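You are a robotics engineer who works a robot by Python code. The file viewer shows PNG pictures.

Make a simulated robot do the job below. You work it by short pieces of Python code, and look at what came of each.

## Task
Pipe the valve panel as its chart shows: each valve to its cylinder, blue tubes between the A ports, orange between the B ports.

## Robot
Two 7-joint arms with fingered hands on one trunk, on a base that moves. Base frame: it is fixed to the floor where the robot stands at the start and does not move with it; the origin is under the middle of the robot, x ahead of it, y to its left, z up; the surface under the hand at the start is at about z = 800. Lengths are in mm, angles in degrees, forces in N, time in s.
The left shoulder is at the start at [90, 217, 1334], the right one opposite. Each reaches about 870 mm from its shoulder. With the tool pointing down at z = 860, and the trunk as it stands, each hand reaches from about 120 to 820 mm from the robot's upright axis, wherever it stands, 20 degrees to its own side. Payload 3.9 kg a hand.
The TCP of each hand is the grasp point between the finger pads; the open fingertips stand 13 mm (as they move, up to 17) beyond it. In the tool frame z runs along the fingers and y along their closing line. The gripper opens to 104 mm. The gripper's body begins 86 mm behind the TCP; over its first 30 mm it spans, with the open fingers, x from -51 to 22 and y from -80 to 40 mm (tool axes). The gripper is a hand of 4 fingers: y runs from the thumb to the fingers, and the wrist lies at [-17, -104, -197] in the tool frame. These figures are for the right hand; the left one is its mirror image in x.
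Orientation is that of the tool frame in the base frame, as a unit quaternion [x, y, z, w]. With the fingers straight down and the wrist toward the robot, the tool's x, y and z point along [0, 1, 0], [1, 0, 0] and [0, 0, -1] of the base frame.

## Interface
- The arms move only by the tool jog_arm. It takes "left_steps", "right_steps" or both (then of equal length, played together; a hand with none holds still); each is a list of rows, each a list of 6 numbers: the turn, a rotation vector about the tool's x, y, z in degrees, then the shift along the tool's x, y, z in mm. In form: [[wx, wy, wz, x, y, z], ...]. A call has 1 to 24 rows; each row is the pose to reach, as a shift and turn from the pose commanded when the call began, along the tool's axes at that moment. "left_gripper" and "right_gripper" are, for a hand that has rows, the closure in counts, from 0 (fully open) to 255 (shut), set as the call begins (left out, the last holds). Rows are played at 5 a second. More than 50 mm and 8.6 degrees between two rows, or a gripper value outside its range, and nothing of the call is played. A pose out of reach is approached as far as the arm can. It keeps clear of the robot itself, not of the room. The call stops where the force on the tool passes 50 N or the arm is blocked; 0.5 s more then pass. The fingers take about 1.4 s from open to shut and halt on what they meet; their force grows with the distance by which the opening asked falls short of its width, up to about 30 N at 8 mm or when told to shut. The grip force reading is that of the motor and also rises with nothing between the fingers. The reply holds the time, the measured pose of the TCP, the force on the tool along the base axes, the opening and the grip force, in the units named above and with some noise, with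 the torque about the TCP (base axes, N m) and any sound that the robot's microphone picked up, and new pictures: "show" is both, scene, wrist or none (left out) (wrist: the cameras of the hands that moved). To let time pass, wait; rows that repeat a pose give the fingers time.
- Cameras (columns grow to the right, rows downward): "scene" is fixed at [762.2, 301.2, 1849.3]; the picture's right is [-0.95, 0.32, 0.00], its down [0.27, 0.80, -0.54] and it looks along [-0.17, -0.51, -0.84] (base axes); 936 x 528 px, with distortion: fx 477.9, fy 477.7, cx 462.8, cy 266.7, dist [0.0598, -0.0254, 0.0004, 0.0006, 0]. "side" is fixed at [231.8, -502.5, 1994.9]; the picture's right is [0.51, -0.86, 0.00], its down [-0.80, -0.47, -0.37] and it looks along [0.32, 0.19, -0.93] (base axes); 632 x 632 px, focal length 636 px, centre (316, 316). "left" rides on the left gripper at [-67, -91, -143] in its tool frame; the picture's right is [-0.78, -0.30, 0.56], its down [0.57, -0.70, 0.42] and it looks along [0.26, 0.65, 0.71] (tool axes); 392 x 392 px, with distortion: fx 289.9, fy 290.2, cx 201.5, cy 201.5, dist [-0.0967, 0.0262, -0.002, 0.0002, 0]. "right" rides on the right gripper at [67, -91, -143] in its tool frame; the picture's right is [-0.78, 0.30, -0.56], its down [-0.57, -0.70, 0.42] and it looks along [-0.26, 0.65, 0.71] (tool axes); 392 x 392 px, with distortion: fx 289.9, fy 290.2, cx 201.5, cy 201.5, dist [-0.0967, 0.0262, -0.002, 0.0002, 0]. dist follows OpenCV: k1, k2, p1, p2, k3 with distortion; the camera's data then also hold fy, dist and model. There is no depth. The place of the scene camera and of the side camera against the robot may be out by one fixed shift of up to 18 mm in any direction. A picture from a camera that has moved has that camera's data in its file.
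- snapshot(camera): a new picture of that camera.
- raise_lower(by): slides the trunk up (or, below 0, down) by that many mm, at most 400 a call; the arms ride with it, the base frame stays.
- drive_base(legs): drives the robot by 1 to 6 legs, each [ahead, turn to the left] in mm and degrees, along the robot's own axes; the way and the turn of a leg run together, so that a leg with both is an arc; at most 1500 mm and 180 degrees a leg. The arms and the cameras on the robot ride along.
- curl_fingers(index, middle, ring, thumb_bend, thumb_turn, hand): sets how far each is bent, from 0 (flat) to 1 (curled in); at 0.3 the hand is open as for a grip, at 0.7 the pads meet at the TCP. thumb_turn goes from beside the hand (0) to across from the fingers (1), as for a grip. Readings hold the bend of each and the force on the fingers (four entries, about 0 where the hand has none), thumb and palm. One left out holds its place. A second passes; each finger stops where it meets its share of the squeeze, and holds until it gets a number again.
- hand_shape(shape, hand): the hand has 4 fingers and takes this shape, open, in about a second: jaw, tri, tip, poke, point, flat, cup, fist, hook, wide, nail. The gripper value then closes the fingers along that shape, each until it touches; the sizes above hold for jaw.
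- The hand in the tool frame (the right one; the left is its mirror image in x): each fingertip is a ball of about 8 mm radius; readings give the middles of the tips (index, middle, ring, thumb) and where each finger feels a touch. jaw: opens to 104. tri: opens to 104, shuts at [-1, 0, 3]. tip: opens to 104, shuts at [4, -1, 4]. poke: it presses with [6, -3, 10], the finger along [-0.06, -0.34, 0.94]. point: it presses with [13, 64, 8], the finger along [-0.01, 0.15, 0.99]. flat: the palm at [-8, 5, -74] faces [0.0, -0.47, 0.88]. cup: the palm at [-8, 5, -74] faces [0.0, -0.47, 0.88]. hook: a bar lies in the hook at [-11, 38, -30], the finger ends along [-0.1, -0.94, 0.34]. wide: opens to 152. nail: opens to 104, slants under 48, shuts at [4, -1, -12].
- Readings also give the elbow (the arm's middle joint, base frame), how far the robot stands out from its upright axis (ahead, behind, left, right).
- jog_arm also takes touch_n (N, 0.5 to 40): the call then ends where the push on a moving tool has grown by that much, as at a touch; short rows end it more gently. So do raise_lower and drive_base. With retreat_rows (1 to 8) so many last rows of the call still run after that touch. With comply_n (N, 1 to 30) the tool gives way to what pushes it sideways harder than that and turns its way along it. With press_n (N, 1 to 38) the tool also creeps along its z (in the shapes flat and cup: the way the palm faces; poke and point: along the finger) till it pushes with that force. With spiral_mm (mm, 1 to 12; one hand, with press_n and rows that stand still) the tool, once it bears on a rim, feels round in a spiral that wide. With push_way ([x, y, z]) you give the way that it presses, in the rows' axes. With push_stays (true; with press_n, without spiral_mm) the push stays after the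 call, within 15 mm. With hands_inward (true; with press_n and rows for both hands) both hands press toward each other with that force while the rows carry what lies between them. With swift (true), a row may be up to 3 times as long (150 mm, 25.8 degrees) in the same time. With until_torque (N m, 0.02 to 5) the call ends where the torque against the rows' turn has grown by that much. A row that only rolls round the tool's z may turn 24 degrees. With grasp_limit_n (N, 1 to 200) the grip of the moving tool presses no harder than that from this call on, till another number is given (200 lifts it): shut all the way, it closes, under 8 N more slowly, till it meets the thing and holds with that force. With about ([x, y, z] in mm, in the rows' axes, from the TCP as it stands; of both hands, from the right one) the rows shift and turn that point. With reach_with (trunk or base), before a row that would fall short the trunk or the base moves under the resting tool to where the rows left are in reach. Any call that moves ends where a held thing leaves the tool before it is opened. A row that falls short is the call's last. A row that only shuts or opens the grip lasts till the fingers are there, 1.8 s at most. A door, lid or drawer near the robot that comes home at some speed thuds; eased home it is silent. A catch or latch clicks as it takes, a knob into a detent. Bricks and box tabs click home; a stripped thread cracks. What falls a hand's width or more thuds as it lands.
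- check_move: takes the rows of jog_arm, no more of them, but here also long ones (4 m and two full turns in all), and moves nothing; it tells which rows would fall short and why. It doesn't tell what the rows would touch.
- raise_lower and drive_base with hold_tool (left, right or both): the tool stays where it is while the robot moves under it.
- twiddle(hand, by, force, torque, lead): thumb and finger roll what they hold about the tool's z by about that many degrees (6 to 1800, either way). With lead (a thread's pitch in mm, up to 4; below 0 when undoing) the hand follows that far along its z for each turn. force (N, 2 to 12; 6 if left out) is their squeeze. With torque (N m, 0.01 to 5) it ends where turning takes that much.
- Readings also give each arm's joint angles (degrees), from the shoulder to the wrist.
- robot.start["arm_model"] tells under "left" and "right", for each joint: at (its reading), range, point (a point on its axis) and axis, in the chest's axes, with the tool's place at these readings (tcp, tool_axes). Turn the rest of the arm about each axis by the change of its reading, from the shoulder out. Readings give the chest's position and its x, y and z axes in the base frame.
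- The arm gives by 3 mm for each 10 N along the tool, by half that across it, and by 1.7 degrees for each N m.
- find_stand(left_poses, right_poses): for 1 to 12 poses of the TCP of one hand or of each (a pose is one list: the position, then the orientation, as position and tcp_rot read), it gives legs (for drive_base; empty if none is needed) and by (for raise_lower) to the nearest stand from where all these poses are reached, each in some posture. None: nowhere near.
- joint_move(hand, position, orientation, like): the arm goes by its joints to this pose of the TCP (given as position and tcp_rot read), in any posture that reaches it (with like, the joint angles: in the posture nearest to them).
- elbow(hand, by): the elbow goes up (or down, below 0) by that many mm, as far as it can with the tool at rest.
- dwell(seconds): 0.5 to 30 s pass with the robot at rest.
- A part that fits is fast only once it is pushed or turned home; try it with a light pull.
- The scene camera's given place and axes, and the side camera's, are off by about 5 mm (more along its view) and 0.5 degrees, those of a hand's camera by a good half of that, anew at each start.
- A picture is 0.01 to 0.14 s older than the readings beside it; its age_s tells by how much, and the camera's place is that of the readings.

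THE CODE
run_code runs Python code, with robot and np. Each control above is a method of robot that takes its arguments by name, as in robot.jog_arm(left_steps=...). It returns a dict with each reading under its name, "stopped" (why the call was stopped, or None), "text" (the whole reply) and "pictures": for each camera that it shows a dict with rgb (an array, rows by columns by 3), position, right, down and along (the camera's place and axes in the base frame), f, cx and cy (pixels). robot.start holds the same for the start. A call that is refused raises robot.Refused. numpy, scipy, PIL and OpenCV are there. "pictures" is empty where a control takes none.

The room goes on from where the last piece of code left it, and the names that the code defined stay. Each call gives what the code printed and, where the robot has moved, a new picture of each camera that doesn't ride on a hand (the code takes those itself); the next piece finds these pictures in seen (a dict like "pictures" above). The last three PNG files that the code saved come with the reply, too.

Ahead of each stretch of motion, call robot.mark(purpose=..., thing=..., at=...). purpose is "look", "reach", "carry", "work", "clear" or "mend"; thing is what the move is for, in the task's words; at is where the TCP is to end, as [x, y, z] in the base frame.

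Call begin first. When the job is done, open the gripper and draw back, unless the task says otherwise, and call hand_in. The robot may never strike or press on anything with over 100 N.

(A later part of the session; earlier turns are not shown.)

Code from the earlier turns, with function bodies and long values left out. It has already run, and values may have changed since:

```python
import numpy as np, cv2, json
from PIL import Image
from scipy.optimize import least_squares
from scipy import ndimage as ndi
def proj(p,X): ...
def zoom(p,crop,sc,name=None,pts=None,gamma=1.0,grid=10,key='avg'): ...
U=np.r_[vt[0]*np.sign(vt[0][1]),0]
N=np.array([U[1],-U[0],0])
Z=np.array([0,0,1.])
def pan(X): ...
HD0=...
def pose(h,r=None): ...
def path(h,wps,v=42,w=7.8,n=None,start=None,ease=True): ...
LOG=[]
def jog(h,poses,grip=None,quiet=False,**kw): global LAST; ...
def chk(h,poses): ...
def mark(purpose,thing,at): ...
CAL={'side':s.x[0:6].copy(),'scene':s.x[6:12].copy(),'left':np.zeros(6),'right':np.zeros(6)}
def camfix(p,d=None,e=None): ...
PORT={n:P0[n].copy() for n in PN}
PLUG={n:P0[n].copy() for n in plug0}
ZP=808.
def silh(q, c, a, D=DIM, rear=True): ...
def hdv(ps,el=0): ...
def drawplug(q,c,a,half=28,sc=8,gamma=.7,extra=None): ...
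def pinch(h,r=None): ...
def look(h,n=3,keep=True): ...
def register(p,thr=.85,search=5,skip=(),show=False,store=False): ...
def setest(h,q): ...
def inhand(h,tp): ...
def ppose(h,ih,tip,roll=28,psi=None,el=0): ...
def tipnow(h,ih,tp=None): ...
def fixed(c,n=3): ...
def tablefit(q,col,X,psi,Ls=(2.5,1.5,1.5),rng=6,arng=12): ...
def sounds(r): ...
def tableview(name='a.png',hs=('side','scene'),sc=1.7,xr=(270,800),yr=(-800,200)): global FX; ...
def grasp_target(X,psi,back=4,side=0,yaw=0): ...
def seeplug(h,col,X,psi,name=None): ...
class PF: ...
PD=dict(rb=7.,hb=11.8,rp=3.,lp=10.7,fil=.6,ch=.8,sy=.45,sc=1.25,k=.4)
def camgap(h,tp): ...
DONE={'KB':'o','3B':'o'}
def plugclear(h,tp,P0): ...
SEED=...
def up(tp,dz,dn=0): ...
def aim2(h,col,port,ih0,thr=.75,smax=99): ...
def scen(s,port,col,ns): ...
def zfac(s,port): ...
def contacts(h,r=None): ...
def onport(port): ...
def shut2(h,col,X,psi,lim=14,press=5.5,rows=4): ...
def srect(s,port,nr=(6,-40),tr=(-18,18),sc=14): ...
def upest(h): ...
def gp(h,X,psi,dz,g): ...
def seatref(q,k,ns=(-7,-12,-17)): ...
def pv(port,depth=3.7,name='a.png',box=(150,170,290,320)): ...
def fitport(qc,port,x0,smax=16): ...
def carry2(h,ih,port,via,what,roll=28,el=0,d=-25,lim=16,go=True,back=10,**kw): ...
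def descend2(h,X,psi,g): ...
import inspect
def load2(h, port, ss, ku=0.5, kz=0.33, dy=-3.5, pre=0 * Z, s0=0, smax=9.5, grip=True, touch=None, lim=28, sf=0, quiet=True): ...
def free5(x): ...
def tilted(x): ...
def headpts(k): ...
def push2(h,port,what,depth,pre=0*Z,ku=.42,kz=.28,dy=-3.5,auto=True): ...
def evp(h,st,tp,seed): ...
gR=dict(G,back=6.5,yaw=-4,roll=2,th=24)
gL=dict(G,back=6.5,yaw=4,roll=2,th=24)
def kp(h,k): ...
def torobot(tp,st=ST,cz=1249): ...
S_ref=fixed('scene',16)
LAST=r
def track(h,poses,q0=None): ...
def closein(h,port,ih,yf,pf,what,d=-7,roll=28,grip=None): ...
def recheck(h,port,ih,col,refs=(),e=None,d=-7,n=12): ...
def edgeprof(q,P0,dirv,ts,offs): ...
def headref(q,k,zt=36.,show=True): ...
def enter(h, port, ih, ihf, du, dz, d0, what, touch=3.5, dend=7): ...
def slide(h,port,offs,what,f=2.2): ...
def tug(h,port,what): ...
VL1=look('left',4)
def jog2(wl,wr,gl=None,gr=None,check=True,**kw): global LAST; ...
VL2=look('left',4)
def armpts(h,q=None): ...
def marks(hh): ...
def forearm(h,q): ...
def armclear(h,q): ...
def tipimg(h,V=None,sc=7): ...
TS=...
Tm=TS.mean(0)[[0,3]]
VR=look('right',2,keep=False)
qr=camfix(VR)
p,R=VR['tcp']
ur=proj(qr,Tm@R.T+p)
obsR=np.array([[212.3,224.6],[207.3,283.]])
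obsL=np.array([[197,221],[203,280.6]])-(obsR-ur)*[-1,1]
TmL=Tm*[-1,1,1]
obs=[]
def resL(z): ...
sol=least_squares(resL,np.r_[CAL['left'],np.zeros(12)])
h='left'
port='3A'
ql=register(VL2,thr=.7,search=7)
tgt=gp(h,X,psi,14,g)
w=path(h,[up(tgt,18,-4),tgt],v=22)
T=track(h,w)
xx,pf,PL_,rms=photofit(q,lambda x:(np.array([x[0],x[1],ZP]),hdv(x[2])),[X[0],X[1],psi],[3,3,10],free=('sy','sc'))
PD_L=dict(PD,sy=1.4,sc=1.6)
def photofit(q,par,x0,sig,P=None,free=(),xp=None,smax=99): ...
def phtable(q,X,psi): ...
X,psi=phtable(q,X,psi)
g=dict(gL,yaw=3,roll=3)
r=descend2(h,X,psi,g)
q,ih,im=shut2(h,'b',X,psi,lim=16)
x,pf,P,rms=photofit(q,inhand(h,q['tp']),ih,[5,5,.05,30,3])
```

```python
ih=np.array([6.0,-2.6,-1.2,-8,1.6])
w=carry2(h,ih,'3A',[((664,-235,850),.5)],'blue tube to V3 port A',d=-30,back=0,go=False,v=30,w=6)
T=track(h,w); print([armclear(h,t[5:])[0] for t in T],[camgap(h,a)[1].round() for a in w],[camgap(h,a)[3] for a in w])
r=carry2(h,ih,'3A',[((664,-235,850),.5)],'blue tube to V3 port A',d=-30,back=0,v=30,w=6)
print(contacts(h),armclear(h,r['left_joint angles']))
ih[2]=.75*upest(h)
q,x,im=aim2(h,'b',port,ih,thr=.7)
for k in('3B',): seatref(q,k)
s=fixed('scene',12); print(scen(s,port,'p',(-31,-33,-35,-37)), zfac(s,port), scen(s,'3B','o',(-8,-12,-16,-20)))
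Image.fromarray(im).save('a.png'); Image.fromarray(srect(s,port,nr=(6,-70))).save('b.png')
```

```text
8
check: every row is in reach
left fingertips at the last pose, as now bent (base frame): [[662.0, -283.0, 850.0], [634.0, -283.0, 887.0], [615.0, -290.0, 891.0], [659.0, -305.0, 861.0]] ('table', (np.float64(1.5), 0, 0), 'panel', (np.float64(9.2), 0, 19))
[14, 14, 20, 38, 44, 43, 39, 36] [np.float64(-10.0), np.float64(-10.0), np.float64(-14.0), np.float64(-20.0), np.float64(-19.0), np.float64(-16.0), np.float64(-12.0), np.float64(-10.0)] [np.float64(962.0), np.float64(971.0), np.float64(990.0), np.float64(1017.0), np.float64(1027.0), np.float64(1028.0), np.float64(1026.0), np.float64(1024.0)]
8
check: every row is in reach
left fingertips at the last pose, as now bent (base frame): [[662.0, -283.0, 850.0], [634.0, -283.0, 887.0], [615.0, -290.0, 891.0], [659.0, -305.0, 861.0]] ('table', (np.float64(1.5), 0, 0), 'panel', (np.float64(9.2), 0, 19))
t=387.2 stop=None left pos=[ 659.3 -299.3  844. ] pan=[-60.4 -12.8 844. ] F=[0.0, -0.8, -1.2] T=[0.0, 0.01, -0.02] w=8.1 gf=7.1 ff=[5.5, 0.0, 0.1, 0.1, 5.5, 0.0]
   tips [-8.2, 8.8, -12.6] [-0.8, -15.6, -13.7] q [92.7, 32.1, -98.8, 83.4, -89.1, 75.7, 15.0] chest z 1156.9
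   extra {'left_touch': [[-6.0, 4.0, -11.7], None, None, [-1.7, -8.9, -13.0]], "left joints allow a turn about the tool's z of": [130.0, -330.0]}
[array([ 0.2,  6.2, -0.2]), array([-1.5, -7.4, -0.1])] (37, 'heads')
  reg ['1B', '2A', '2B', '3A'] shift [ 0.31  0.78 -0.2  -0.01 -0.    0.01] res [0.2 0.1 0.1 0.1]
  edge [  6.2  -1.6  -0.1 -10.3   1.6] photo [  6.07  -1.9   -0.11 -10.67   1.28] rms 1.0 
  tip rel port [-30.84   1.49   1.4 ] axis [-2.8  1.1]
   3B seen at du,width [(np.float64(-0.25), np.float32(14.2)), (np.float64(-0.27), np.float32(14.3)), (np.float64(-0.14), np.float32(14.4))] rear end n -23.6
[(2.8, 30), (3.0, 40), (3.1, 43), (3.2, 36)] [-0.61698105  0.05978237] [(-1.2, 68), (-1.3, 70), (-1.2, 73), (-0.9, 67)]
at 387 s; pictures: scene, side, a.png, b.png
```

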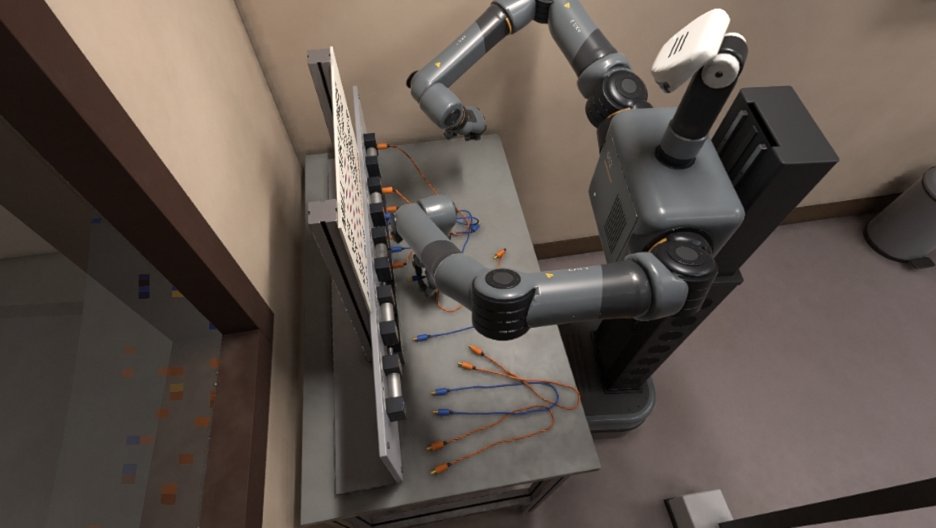

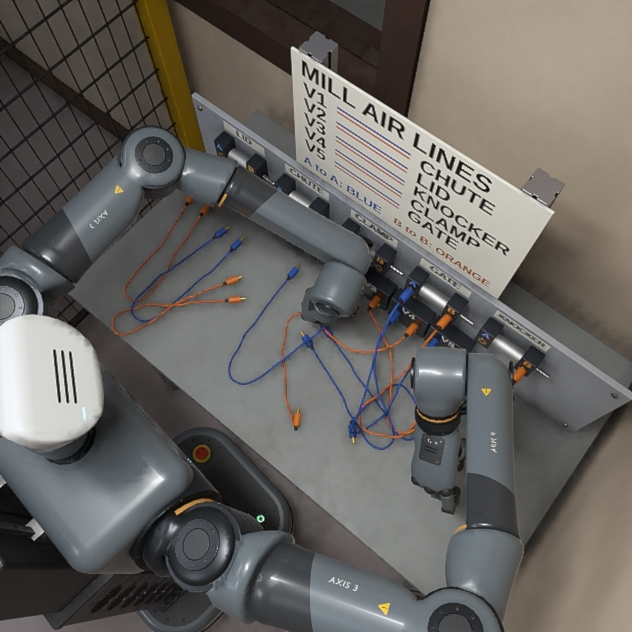

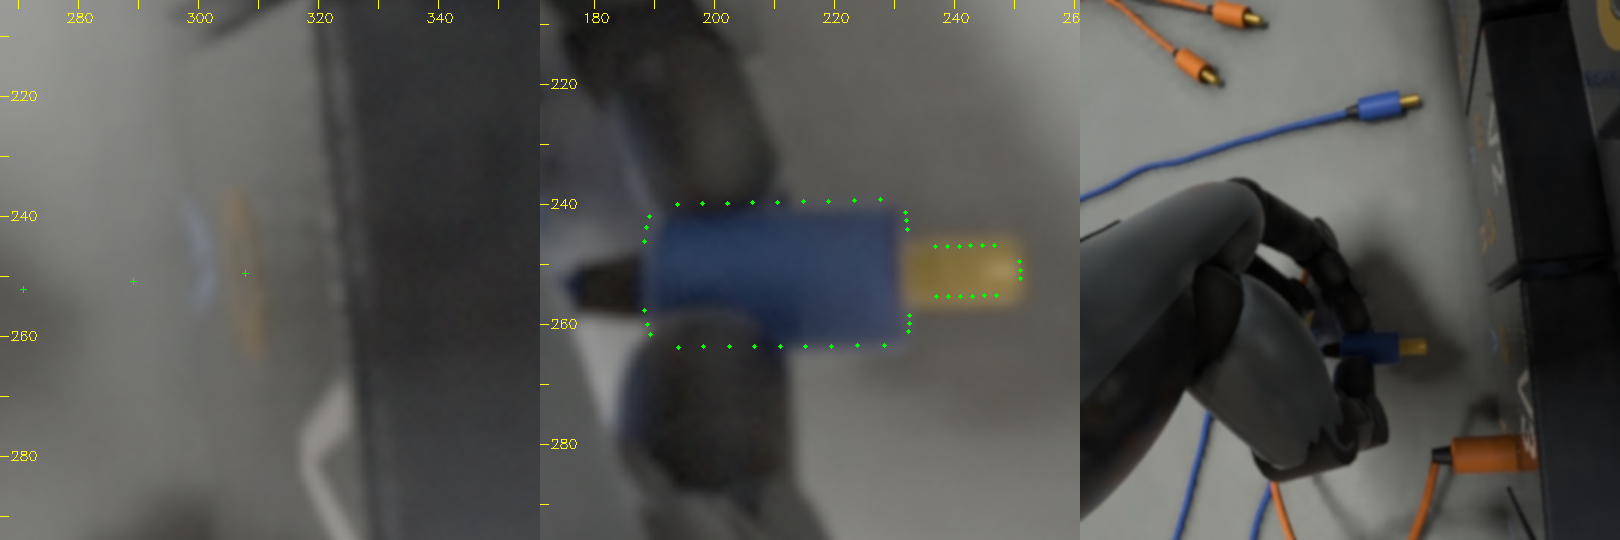

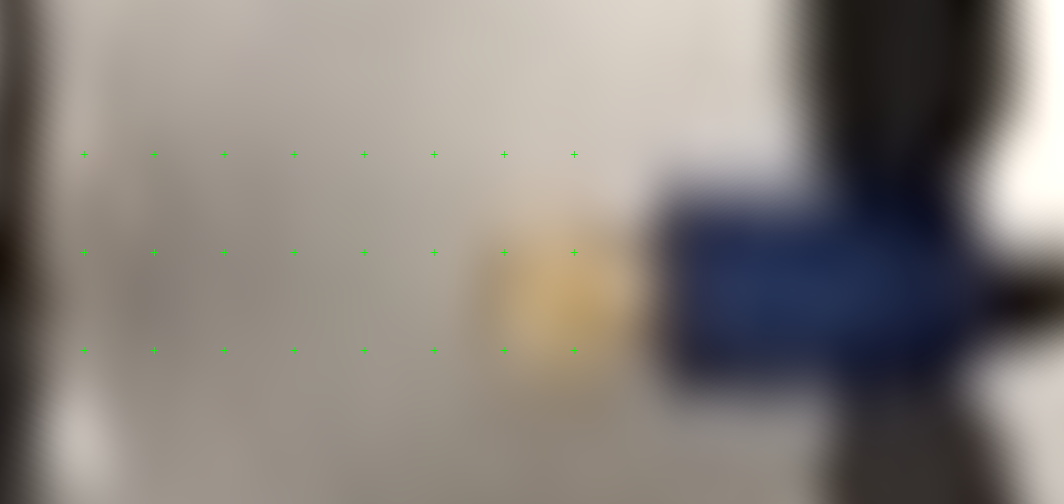

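```python
PD_S=dict(PD,sy=.7,sc=1.2)
def sshift(s,c,a,P=None,free=(),smax=99):
    x,pf,P,rms=photofit(s,lambda x:(c+x[0]*N+x[1]*U,a),[0,0],[5,5],P=P or PD_S,free=free,smax=smax); return x,rms
KN={}
ql=register(VL2,thr=.7,search=7)
for k in('B2a','B2b','B1a','B1b','O1a','O1b'):
    X_,p_=phtable(ql,PLUG[k],HD0[k]); KN[k]=(X_,hdv(p_))
for k in DONE:
    if k!='GA': KN[k]=(PORT[k]-11.8*N,N)
for k,(c,a) in KN.items():
    x_,rms=sshift(S_ref,c,a,free=('sy','sc')); print(k,pan(c)[0].round(),x_.round(2),round(rms,1))
c,a=inhand(h,q['tp'])(x); print('held',sshift(s,c,a),'3B now',sshift(s,*KN['3B']),'B2a now',sshift(s,*KN['B2a']))
```

```text
reg ['1A', '1B', '2A', '2B'] shift [ 0.47  1.47  0.05 -0.   -0.    0.03] res [0.  0.1 0.1 0.1]
  photo [ 695.92 -169.4    -6.82] 2.2
  photo [ 690.75 -213.08   -5.54] 1.9
  photo [700.07  19.66 -21.58] 1.2
  photo [692.72 -24.2  -13.3 ] 1.0
  photo [736.33 124.08   6.37] 0.8
  photo [732.16  80.17   2.  ] 0.9
B2a [-44. 121. 808.] [-0.3   0.21  0.56  0.98] 1.2
B2b [-42.  77. 808.] [-0.22  0.19  0.45  0.89] 1.8
B1a [-69. 309. 808.] [0.07 0.74 0.49 0.99] 1.4
B1b [-69. 264. 808.] [-0.09  0.05  0.54  1.04] 1.5
O1a [-49. 417. 808.] [1.32 0.2  0.51 0.96] 1.5
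O1b [-46. 373. 808.] [0.45 0.29 0.62 0.89] 2.0
KB [ -12. -340.  975.] [ 0.89 -0.38  0.62  0.71] 2.0
3B [-12. -51. 855.] [1.18 0.25 0.17 1.  ] 4.3
4A [-12. -99. 855.] [0.88 0.51 0.83 0.92] 1.9
4B [ -12. -141.  855.] [ 1.33 -0.06  0.65  0.86] 3.4
5A [ -12. -189.  855.] [0.05 0.66 1.08 0.88] 2.6
5B [ -12. -231.  855.] [-1.79  0.08  0.5   0.78] 2.6
GB [ -12. -190.  975.] [1.29 0.12 0.71 0.88] 1.3
held (array([ 0.77572611, -0.1546074 ]), 0.5131457921085121) 3B now (array([ 0.00089672, -0.00957104]), 3.364207246664631) B2a now (array([-1.24602269,  0.56205451]), 1.7998887385995166)
at 387 s; pictures: none, as the robot has not moved
```

```python
def sedges(s,P0,col,ns,t0=0,show=True):
    ts=np.arange(-17,17.01,.1)+t0
    X_=np.array([[P0+n*N+t*U for t in ts] for n in ns]); uv=proj(s,X_.reshape(-1,3)).reshape(len(ns),-1,2)
    I=np.stack([ndi.map_coordinates(s['avg'][...,c],[uv[...,1],uv[...,0]],order=3) for c in range(3)],-1).mean(0)
    y=I[:,0] if col=='b' else I[:,2]
    lo=np.median(y[np.abs(ts-t0)<3.5]); e=[]
    for sg in(-1,1):
        d=sg*(ts-t0); bg=y[(d>12)&(d<14)].mean(); m=(d>3)&(d<13); v=np.clip((bg-y[m])/(bg-lo),0,1.0); e.append(t0+sg*(3+v.sum()*.1))
    if show: print('   edges',np.round(e,2),'centre',round(np.mean(e),2),'width',round(e[1]-e[0],1),'levels',y[[10,170,-10]].round())
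    return np.mean(e)
for k in DONE:
    if k!='GA': print(k,end=''); sedges(S_ref,PORT[k],DONE[k],(-11,-14,-17))
for k in('B2a','B2b','B1b'): print(k,end=''); sedges(S_ref,KN[k][0],'b',(-3,0,3))
print('held',end=''); sedges(s,PORT['3A'],'b',(-44,-46,-48),t0=3)
print(pan(c).round(1)-pan(PORT['3A']).round(1), pose(h)[0], LAST['left_position'])
print([(L['t'],L['left_position'][2],L['chest position'][2]) for L in LOG[-5:]])
```

```text
KB   edges [-8.49 12.38] centre 1.94 width 20.9 levels [82. 62. 99.]
3B   edges [-7.64  9.9 ] centre 1.13 width 17.5 levels [ 88.  53. 100.]
4A   edges [-8.1  10.25] centre 1.07 width 18.3 levels [112.  69. 117.]
4B   edges [-7.85 11.48] centre 1.82 width 19.3 levels [ 92.  57. 108.]
5A   edges [-8.43 10.96] centre 1.27 width 19.4 levels [120.  70. 110.]
5B   edges [-7.69 11.45] centre 1.88 width 19.1 levels [120.  60. 111.]
GB   edges [-7.39 11.81] centre 2.21 width 19.2 levels [115.  58. 120.]
B2a   edges [-6.09 11.59] centre 2.75 width 17.7 levels [127.  75. 111.]
B2b   edges [-6.21 12.21] centre 3.0 width 18.4 levels [138.  75. 105.]
B1b   edges [-7.53 10.71] centre 1.59 width 18.2 levels [135.  74. 115.]
held   edges [-4.55 10.34] centre 2.89 width 14.9 levels [88. 12. 53.]
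[[-53.3   2.6   0.9]] [ 660.59381386 -296.92723927  843.83045588] [ 660.59381386 -296.92723927  843.83045588]
[(378.9, 859.1, 1158.3), (381.6, 809.0, 1158.3), (383.2, 796.4, 1158.3), (384.9, 793.8, 1157.0), (387.2, 844.0, 1156.9)]
at 387 s; pictures: none, as the robot has not moved
```

```python
def recheck(h,port,ih,col,refs=(),e=None,n=12,up=None):
    V=look(h,4,keep=False); qc=camfix(V); qc['tp']=V['tcp']; setest(h,qc)
    i0=ih.copy()
    if up is not None: i0[2]=up
    x,pf,P,rms=photofit(qc,inhand(h,qc['tp']),i0,[5,5,.05,30,4]); t_,a_=tipnow(h,x); rel_=(pan(t_)-pan(PORT[port]))[0]
    print('  in hand',x.round(2),round(rms,1),'tip',rel_.round(2),'axis',np.degrees([a_@U,a_@Z]).round(1),'contacts up',round(upest(h),1))
    b=[seatref(qc,k) for k in refs]
    if not port[0].isdigit(): b=[headref(qc,port)-.3]
    du=rel_[1]-(np.mean(b) if b else 0)
    s=fixed('scene',n); zf=zfac(s,port)[0]; sl=a_@U+zf*a_@Z
    sc=scen(s,port,'p',rel_[0]-np.array([1.5,3.5,5.5,7.5])); ap=du+zf*rel_[2]
    e_=sedges(s,PORT[port],col,rel_[0]-np.array([13.,14.5,16]),t0=ap-14.5*sl); print('  du',round(du,2),'scene pin',sc,'expected pin',round(ap-4.5*sl,2),'body',round(ap-14.5*sl,2),'upper edge',round(ap-14.5*sl-7*np.hypot(1,zf)+.6,2),'zf',round(zf,2))
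    c,a=inhand(h,qc['tp'])(x); u0=proj(qc,PORT[port]-20*N)[0]
    Image.fromarray(np.hstack([zoom(qc,(int(u0[0])-60,int(u0[1])-36,int(u0[0])+60,int(u0[1])+36),7,gamma=.55,pts=np.vstack([proj(qc,silh(qc,c,a)[0]),proj(qc,np.array([PORT[port]-k*N for k in(0,3,6)]))])),srect(s,port)])).save('a.png')
    return x,np.array([rel_[0],du,rel_[2]]),qc
x,pf,P,rms=photofit(q,inhand(h,q['tp']),np.r_[x[:2],-1.7,x[3:]],[5,5,.05,30,6]); ih=x.copy(); print(x.round(2),(pan(tipnow(h,ih)[0])-pan(PORT[port])).round(2))
LAST[h+'_position']+=.2*U
pe=ppose(h,np.r_[ih[:3],-9,-2],PORT[port]+10.7*N); T=track(h,path(h,[pe])); print(armclear(h,T[-1,5:]),plugclear(h,pe,PORT['3B']))
ihf=closein(h,port,ih,-9,-2,'blue tube to V3 port A')
x,rel_,qc=recheck(h,port,ih,'b',('3B',))
```

```text
[  6.14  -1.29  -1.7  -10.7    2.21] [[-30.9    1.45   0.04]]
(14, 'plate') (np.float64(13.9), 4)
  at home ('cam n max', np.float64(21.2), 'z', np.float64(1026.0), np.float64(1057.0), 'u', np.float64(-5.0)) ('table', (np.float64(37.6), 0, 1), 'panel', (np.float64(2.7), 0, 5))
t=388.7 stop=None left pos=[ 685.2 -306.4  842.3] pan=[-33.8 -15.8 842.3] F=[-0.5, -0.5, -0.7] T=[-0.01, -0.01, -0.03] w=8.1 gf=7.6 ff=[5.6, 0.0, 0.0, 0.0, 5.4, 0.0]
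   tips [-8.2, 8.8, -12.6] [-0.8, -15.6, -13.7] q [92.5, 29.8, -99.0, 78.2, -89.8, 75.6, 15.8] chest z 1156.9
   extra {'left_touch': [[-5.4, 4.1, -11.7], None, None, [-1.5, -9.2, -13.0]], "left joints allow a turn about the tool's z of": [130.0, -340.0]}
   [array([-0.3,  6.1, -0.5]), array([-1.6, -7.7, -0.1])]
  in hand [ 6.43 -1.28 -1.7  -8.04 -1.38] 1.3 tip [-5.34 -1.4  -2.07] axis [ 1.4 -0.2] contacts up -0.3
   3B seen at du,width [(np.float64(-1.5), np.float32(14.0)), (np.float64(-1.44), np.float32(14.1)), (np.float64(-1.66), np.float32(14.0))] rear end n -23.2
   edges [-7.18  8.84] centre 0.83 width 16.0 levels [66. 17. 33.]
  du 0.13 scene pin [(1.2, 33), (1.1, 45), (0.9, 49), (0.7, 44)] expected pin 1.29 body 1.03 upper edge -6.6 zf -0.62
at 389 s; pictures: scene, side, a.png
```

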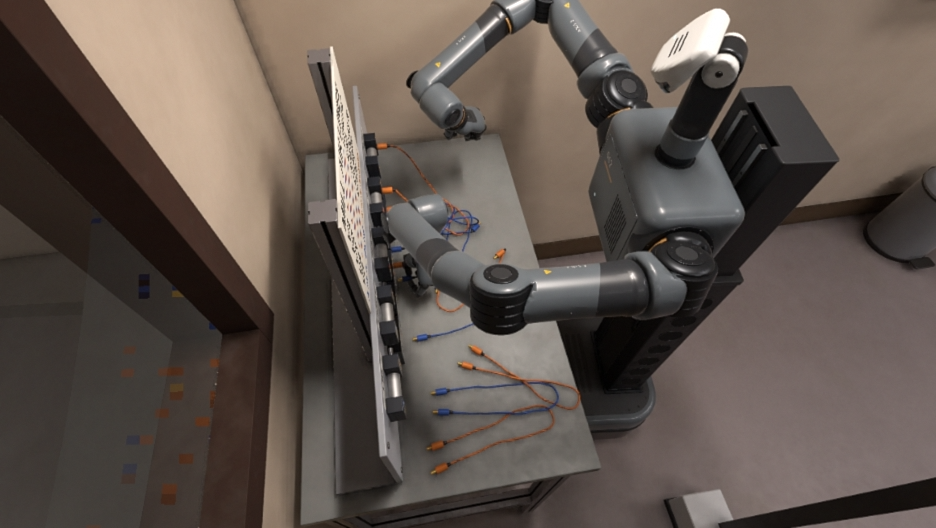

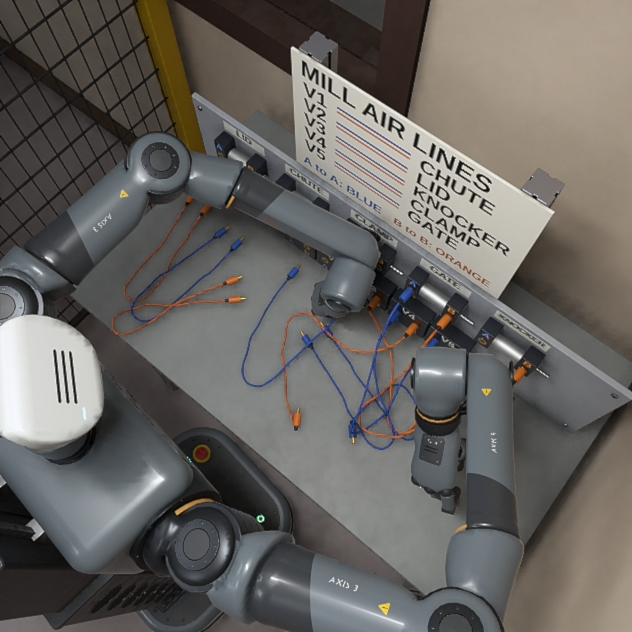

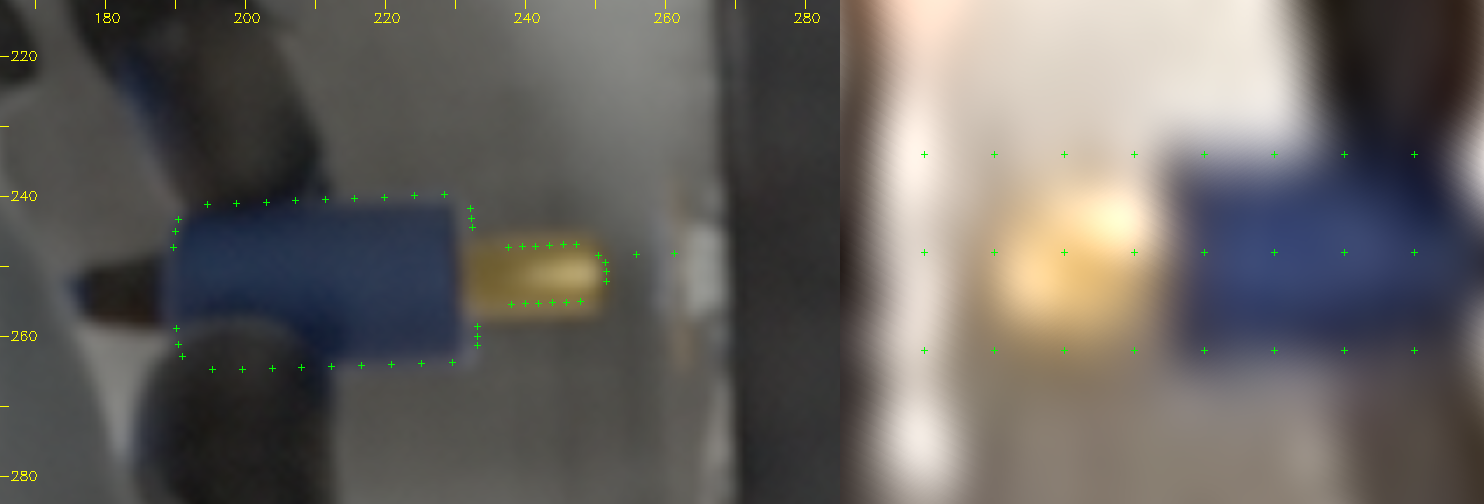

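```python
ih=x.copy(); ihf=ih.copy()
r=enter(h,port,ih,ihf,.1,-.8,rel_[0],'blue tube into V3 port A')
def inport(h,port,x0=(3,0,0,0,0),col=None,smax=20):
    V=look(h,3,keep=False); qc=camfix(V); qc['tp']=V['tcp']; setest(h,qc); xx=fitport(qc,port,list(x0),smax=smax)
    c,a=onport(port)(xx); s=fixed('scene',10)
    if col: sedges(s,PORT[port],col,xx[0]-np.array([13.,14.5,16]))
    Image.fromarray(np.hstack([drawplug(qc,c,a,half=42,sc=6,gamma=.55),srect(s,port)])).save('a.png'); return xx,qc
xx,qc=inport(h,port,col='b')
```

```text
t=390.9 stop=stopped in row 8 (left hand): the force on the tool changed by as much as was asked; the commanded pose now lies on the row's line, as far along as the tool got left pos=[ 693.9 -307.6  843.6] pan=[-25.  -15.7 843.6] F=[-0.3, -0.6, -0.6] T=[0.02, 0.02, 0.01] w=7.9 gf=11.2 ff=[9.9, 0.0, 0.1, 0.1, 10.3, 0.0]
   tips [-8.2, 8.8, -12.6] [0.3, -14.5, -14.5] q [92.4, 29.5, -98.9, 76.1, -89.6, 75.7, 14.1] chest z 1156.9
   extra {'left_touch': [[-6.4, 5.1, -12.2], None, None, [-2.2, -8.9, -13.4]], "left joints allow a turn about the tool's z of": [130.0, -340.0], 'stopped in row 8 (left hand)': "the force on the tool changed by as much as was asked; the commanded pose now lies on the row's line, as far along as the tool got"}
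   F n,u,z [-0.2 -0.6 -0.6] moment about tip n,u,z [13.  8. 26.] []
   [array([0.2, 7.3, 0.3]), array([-1.2, -7.3,  0.5])]
  depth,yaw,pitch,du,dz [ 3.64  6.92  2.13  1.32 -0.02] 2.0 in hand [ 6.6 -0.3 -1.  -4.2  3.3]
   edges [-7.83  7.68] centre -0.07 width 15.5 levels [65. 10. 29.]
at 391 s; pictures: scene, side, a.png
```

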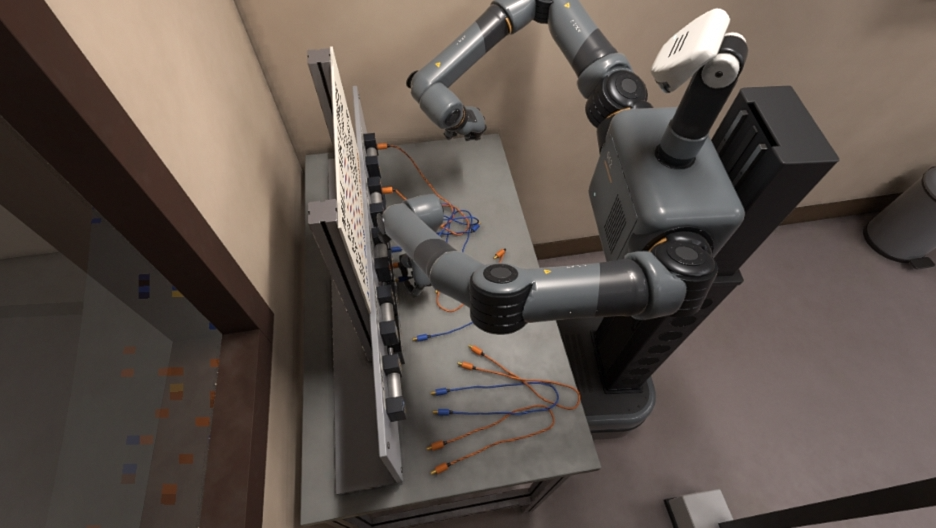

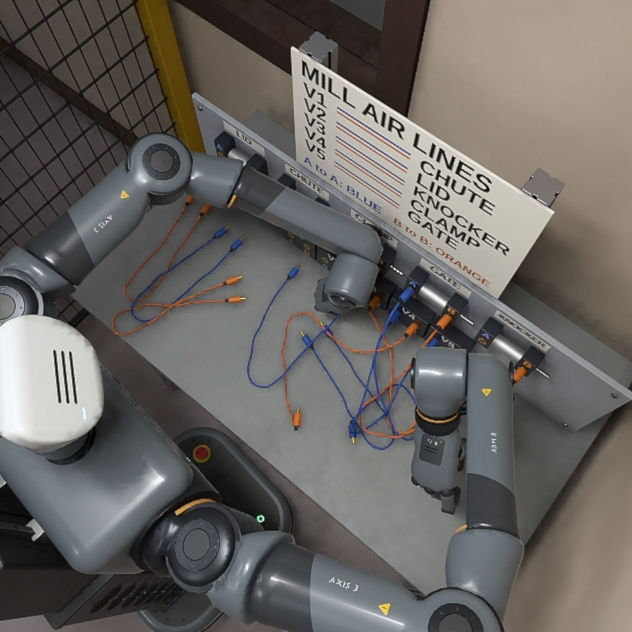

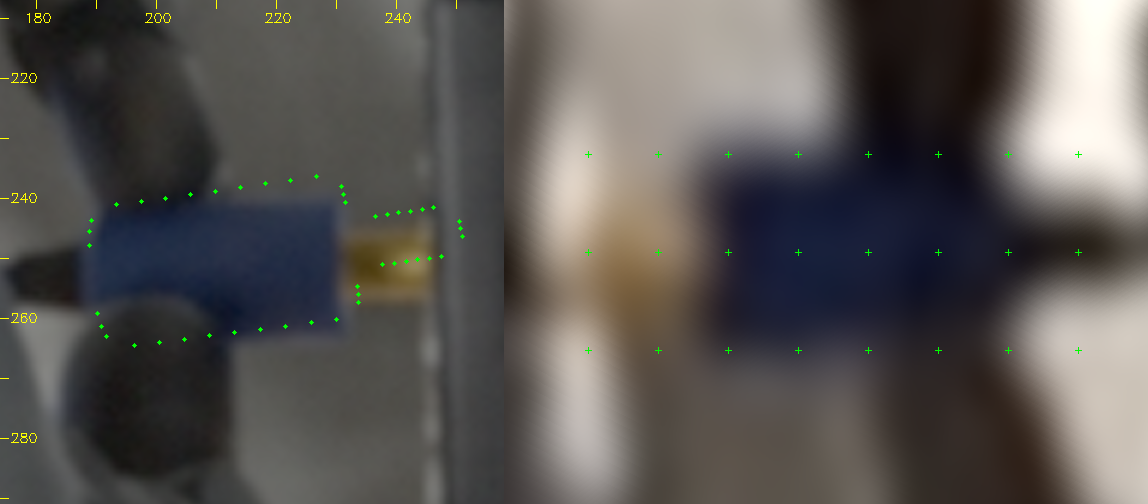

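```python
mark('work','blue tube into V3 port A',pose(h)[0]+7.4*N)
r,F,M=load2(h,port,[.2,.5,1.2,2.2,3.2],ku=.45,kz=.33,dy=-3.5,pre=.4*Z,s0=.5,lim=21)
print(r['left_fingertips'],armclear(h,r['left_joint angles']))
qc=pv(port,4,box=(150,200,290,300))
```

```text
t 392.1 None [-21.8 -15.1 844. ] [19.0, 0.0, 0.1, 0.1, 17.8, 0.1] 6.9
   F n,u,z [-3.3  1.2 -1.4] moment about tip n,u,z [ 3. -3. 47.] []
   [array([ 1.6,  6.9, -0.8]), array([-0.9, -6.7, -0.5])] 17.8
[[-8.2, 8.8, -12.6], [10.7, -2.3, -58.2], [30.3, -5.3, -64.0], [0.1, -12.9, -13.5]] (17, 'plate')
at 392 s; pictures: scene, side, a.png
```

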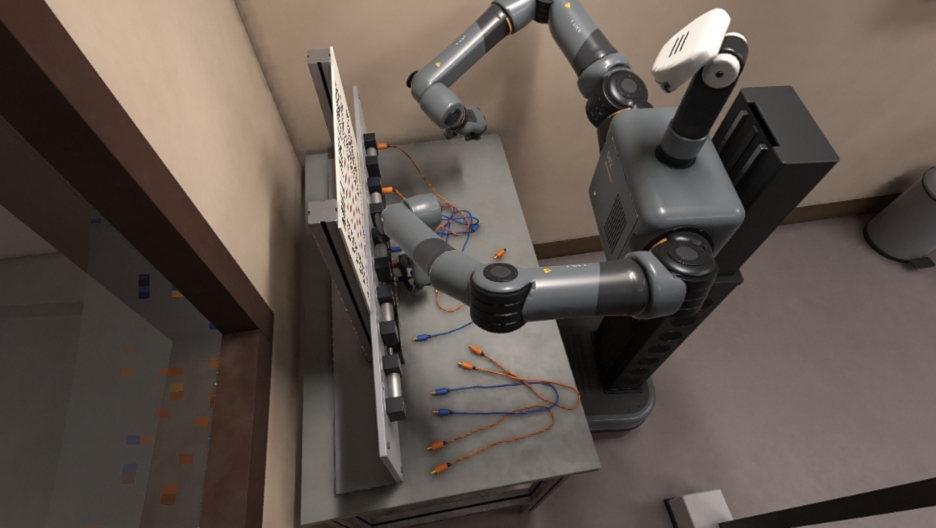

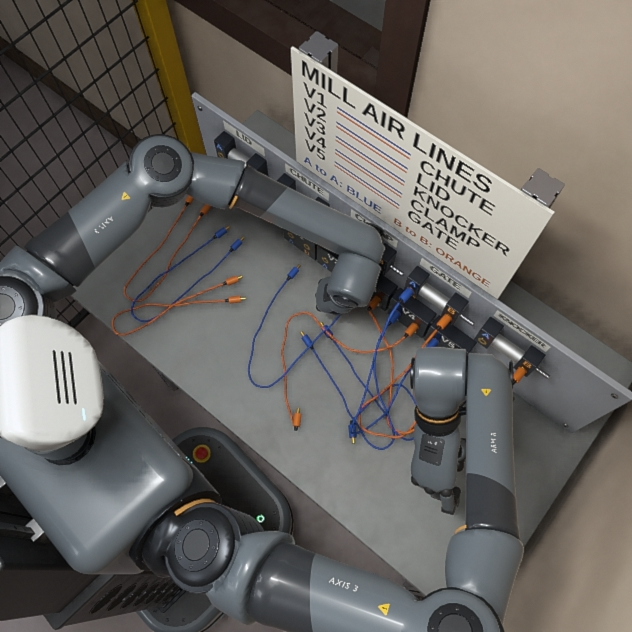

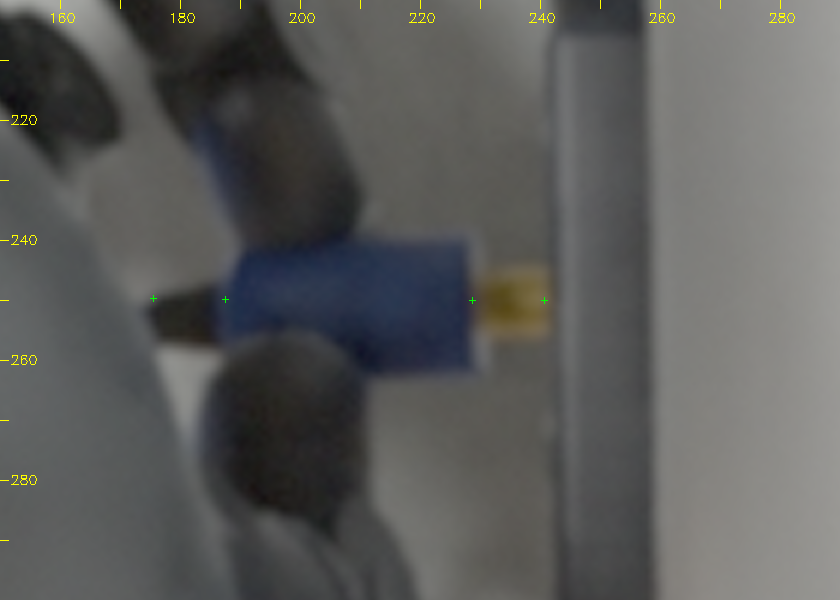

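```python
r,F,M=load2(h,port,[.3,1.4,2.8,4.2],ku=.42,kz=.3,dy=-3.5,sf=2.7,lim=28)
q1=pv(port,5,box=(150,200,290,300),name='b.png')
if abs(M[1])<75 and abs(M[2]-20)<75 and -12<F[0]<-3.5:
    r,F,M=load2(h,port,[1.3,2.6,3.9,5.2,6.5,7.6,8.6],ku=float(np.clip(.33+(M[2]-20)*.003,.05,.55)),kz=float(np.clip(.2+M[1]*.003,0,.4)),dy=-2,sf=5.5,grip=False,touch=9)
print(armclear(h,r['left_joint angles']))
qc=pv(port,10.7,box=(150,200,290,300))
```

```text
t 393.2 None [-21.4 -17.4 844.9] [30.0, 0.1, 0.1, 0.1, 24.6, 0.0] 6.3
   F n,u,z [-8.9  2.3 -3.6] moment about tip n,u,z [ 24.  -7. -84.] []
   [array([ 1.5,  6.2, -0. ]), array([-1.8, -5.2, -0.9])] 18.6
(14, 'plate')
at 393 s; pictures: scene, side, b.png, a.png
```

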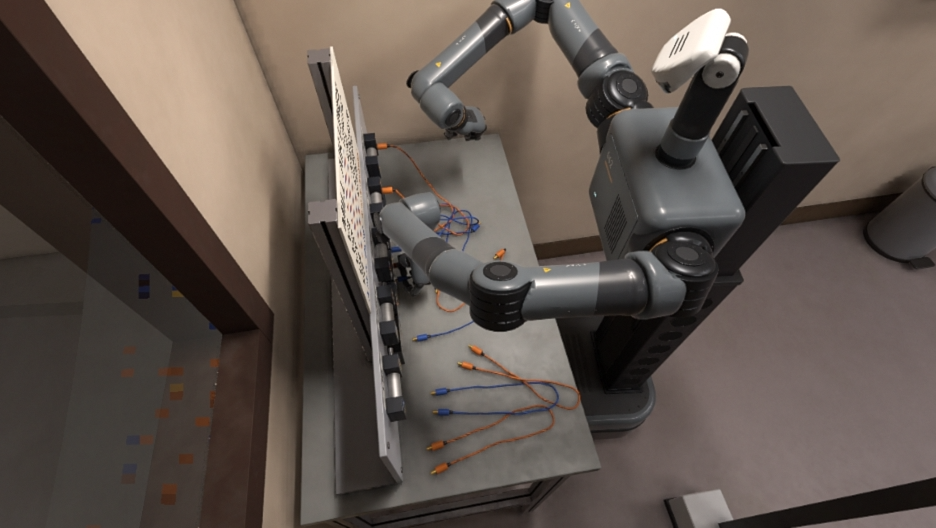

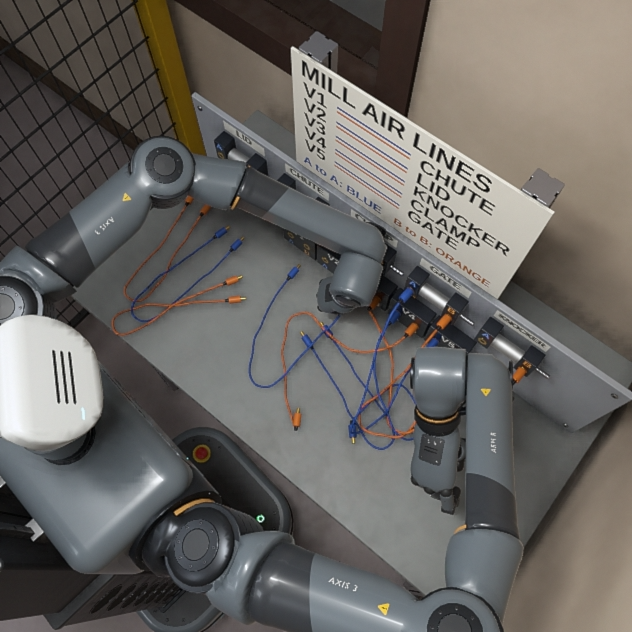

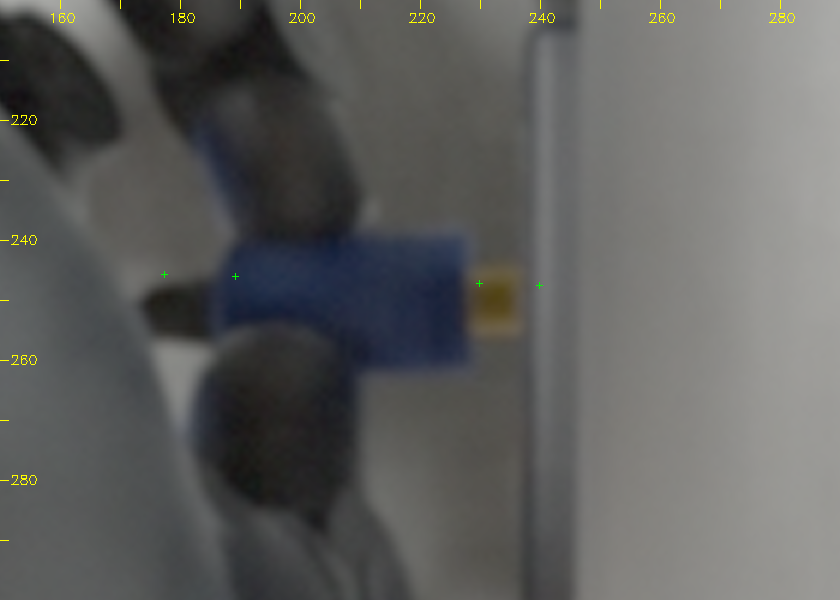

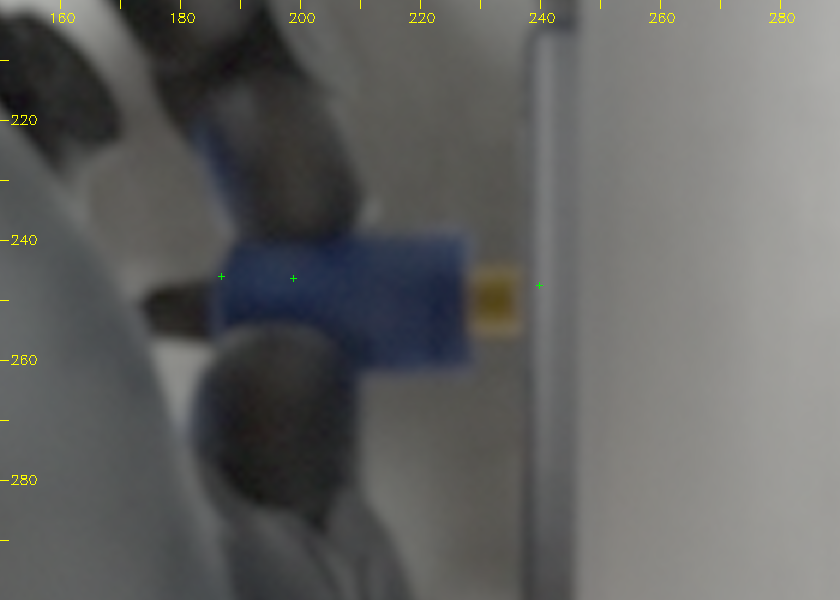

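```python
r,F,M=load2(h,port,[1.3,2.6,3.9,5.2,6.5,7.6,8.6],ku=.1,kz=.18,dy=-1,sf=5.5,grip=False,touch=9,pre=.3*U)
print(armclear(h,r['left_joint angles']))
if 'heard: snap' in sounds(r):
    F=tug(h,port,'blue tube in V3 port A'); DONE['3A']='b'
qc=pv(port,10.7,box=(150,200,290,300))
```

```text
t 394.7 None [-13.8 -16.5 844.7] [30.7, 0.0, 0.0, 0.0, 23.8, 0.0] 5.3
   F n,u,z [-11.    4.1  -3.7] moment about tip n,u,z [ 28.   1. -30.] ['heard: snap']
   [array([ 1.1,  7.3, -0.6]), array([-3.6, -5.4, -0.9])] 25.1
(8, 'plate')
  pull [ 1.3  3.3 -2.1] [] [array([ 1.1,  6.7, -0.4]), array([-3.8, -4.2, -0.1])]
at 396 s; pictures: scene, side, a.png
```

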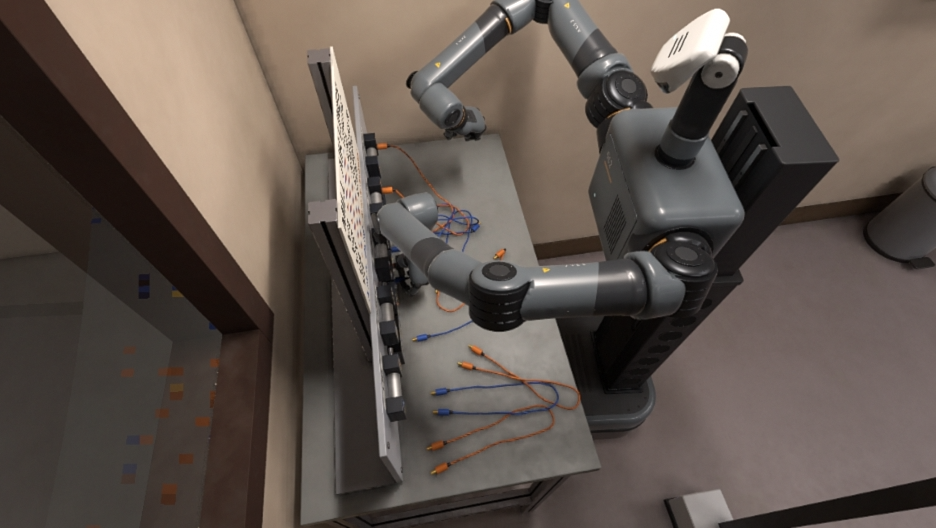

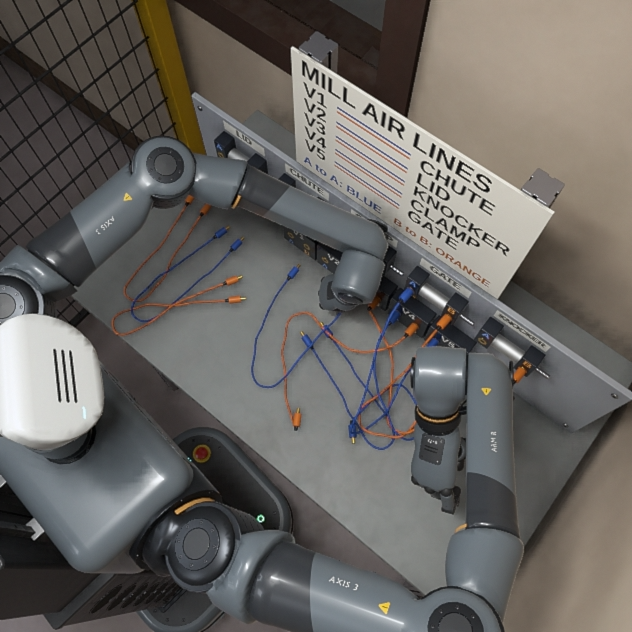

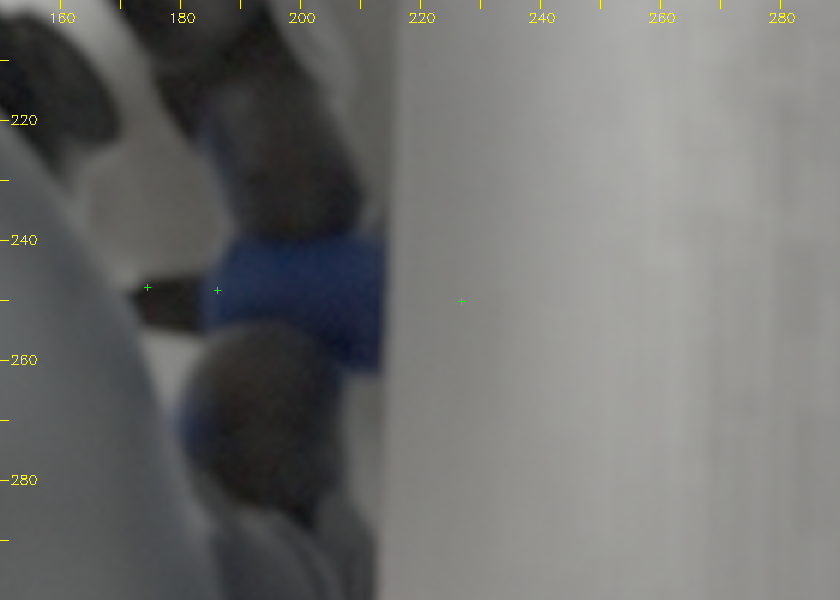

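```python
tableview('a.png',sc=2.6,xr=(370,730),yr=(-540,-40))
st=(154,-151,-14.7,1157)
for hd in (20,35,45,55,63):
    t=gp('right',PLUG['B3b'],hd,0,gR); m,Q=evp('right',st,[t],SEED['right',1]); m0,Q0=evp('right',st,[t],SEED['right',0]); t2=gp('left',PLUG['B3b'],hd,0,gL); m2,Q2=evp('left',st,[t2],SEED['left',1])
    print(hd,'right flipped',m.round(),Q.round(),armclear('right',Q[0]),'plain',m0.round(),'| left',m2.round(),armclear('left',Q2[0]))
print(evp('right',st,[kp('right',k) for k in('CA','CB','LB','LA','MB','O3b')],SEED['right',1])[0].round())
```

```text
20 right flipped [33.] [[ 102.   19. -114.  102. -109.   79.    8.]] (159, 'heads') plain [12.] | left [21.] (18, 'GA')
35 right flipped [33.] [[ 102.   24. -114.  109. -120.   75.    1.]] (175, 'heads') plain [19.] | left [19.] (-9, 'GA')
45 right flipped [31.] [[ 101.   28. -114.  113. -127.   72.   -6.]] (179, 'GA') plain [23.] | left [18.] (-12, 'GA')
55 right flipped [28.] [[  98.   34. -113.  116. -135.   69.  -15.]] (175, 'GA') plain [27.] | left [18.] (-15, 'heads')
63 right flipped [23.] [[  93.   40. -109.  118. -141.   66.  -25.]] (168, 'GA') plain [24.] | left [19.] (-26, 'heads')
[ 27.  33.  -6. -99.  35.  14.]
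at 396 s; pictures: a.png
```

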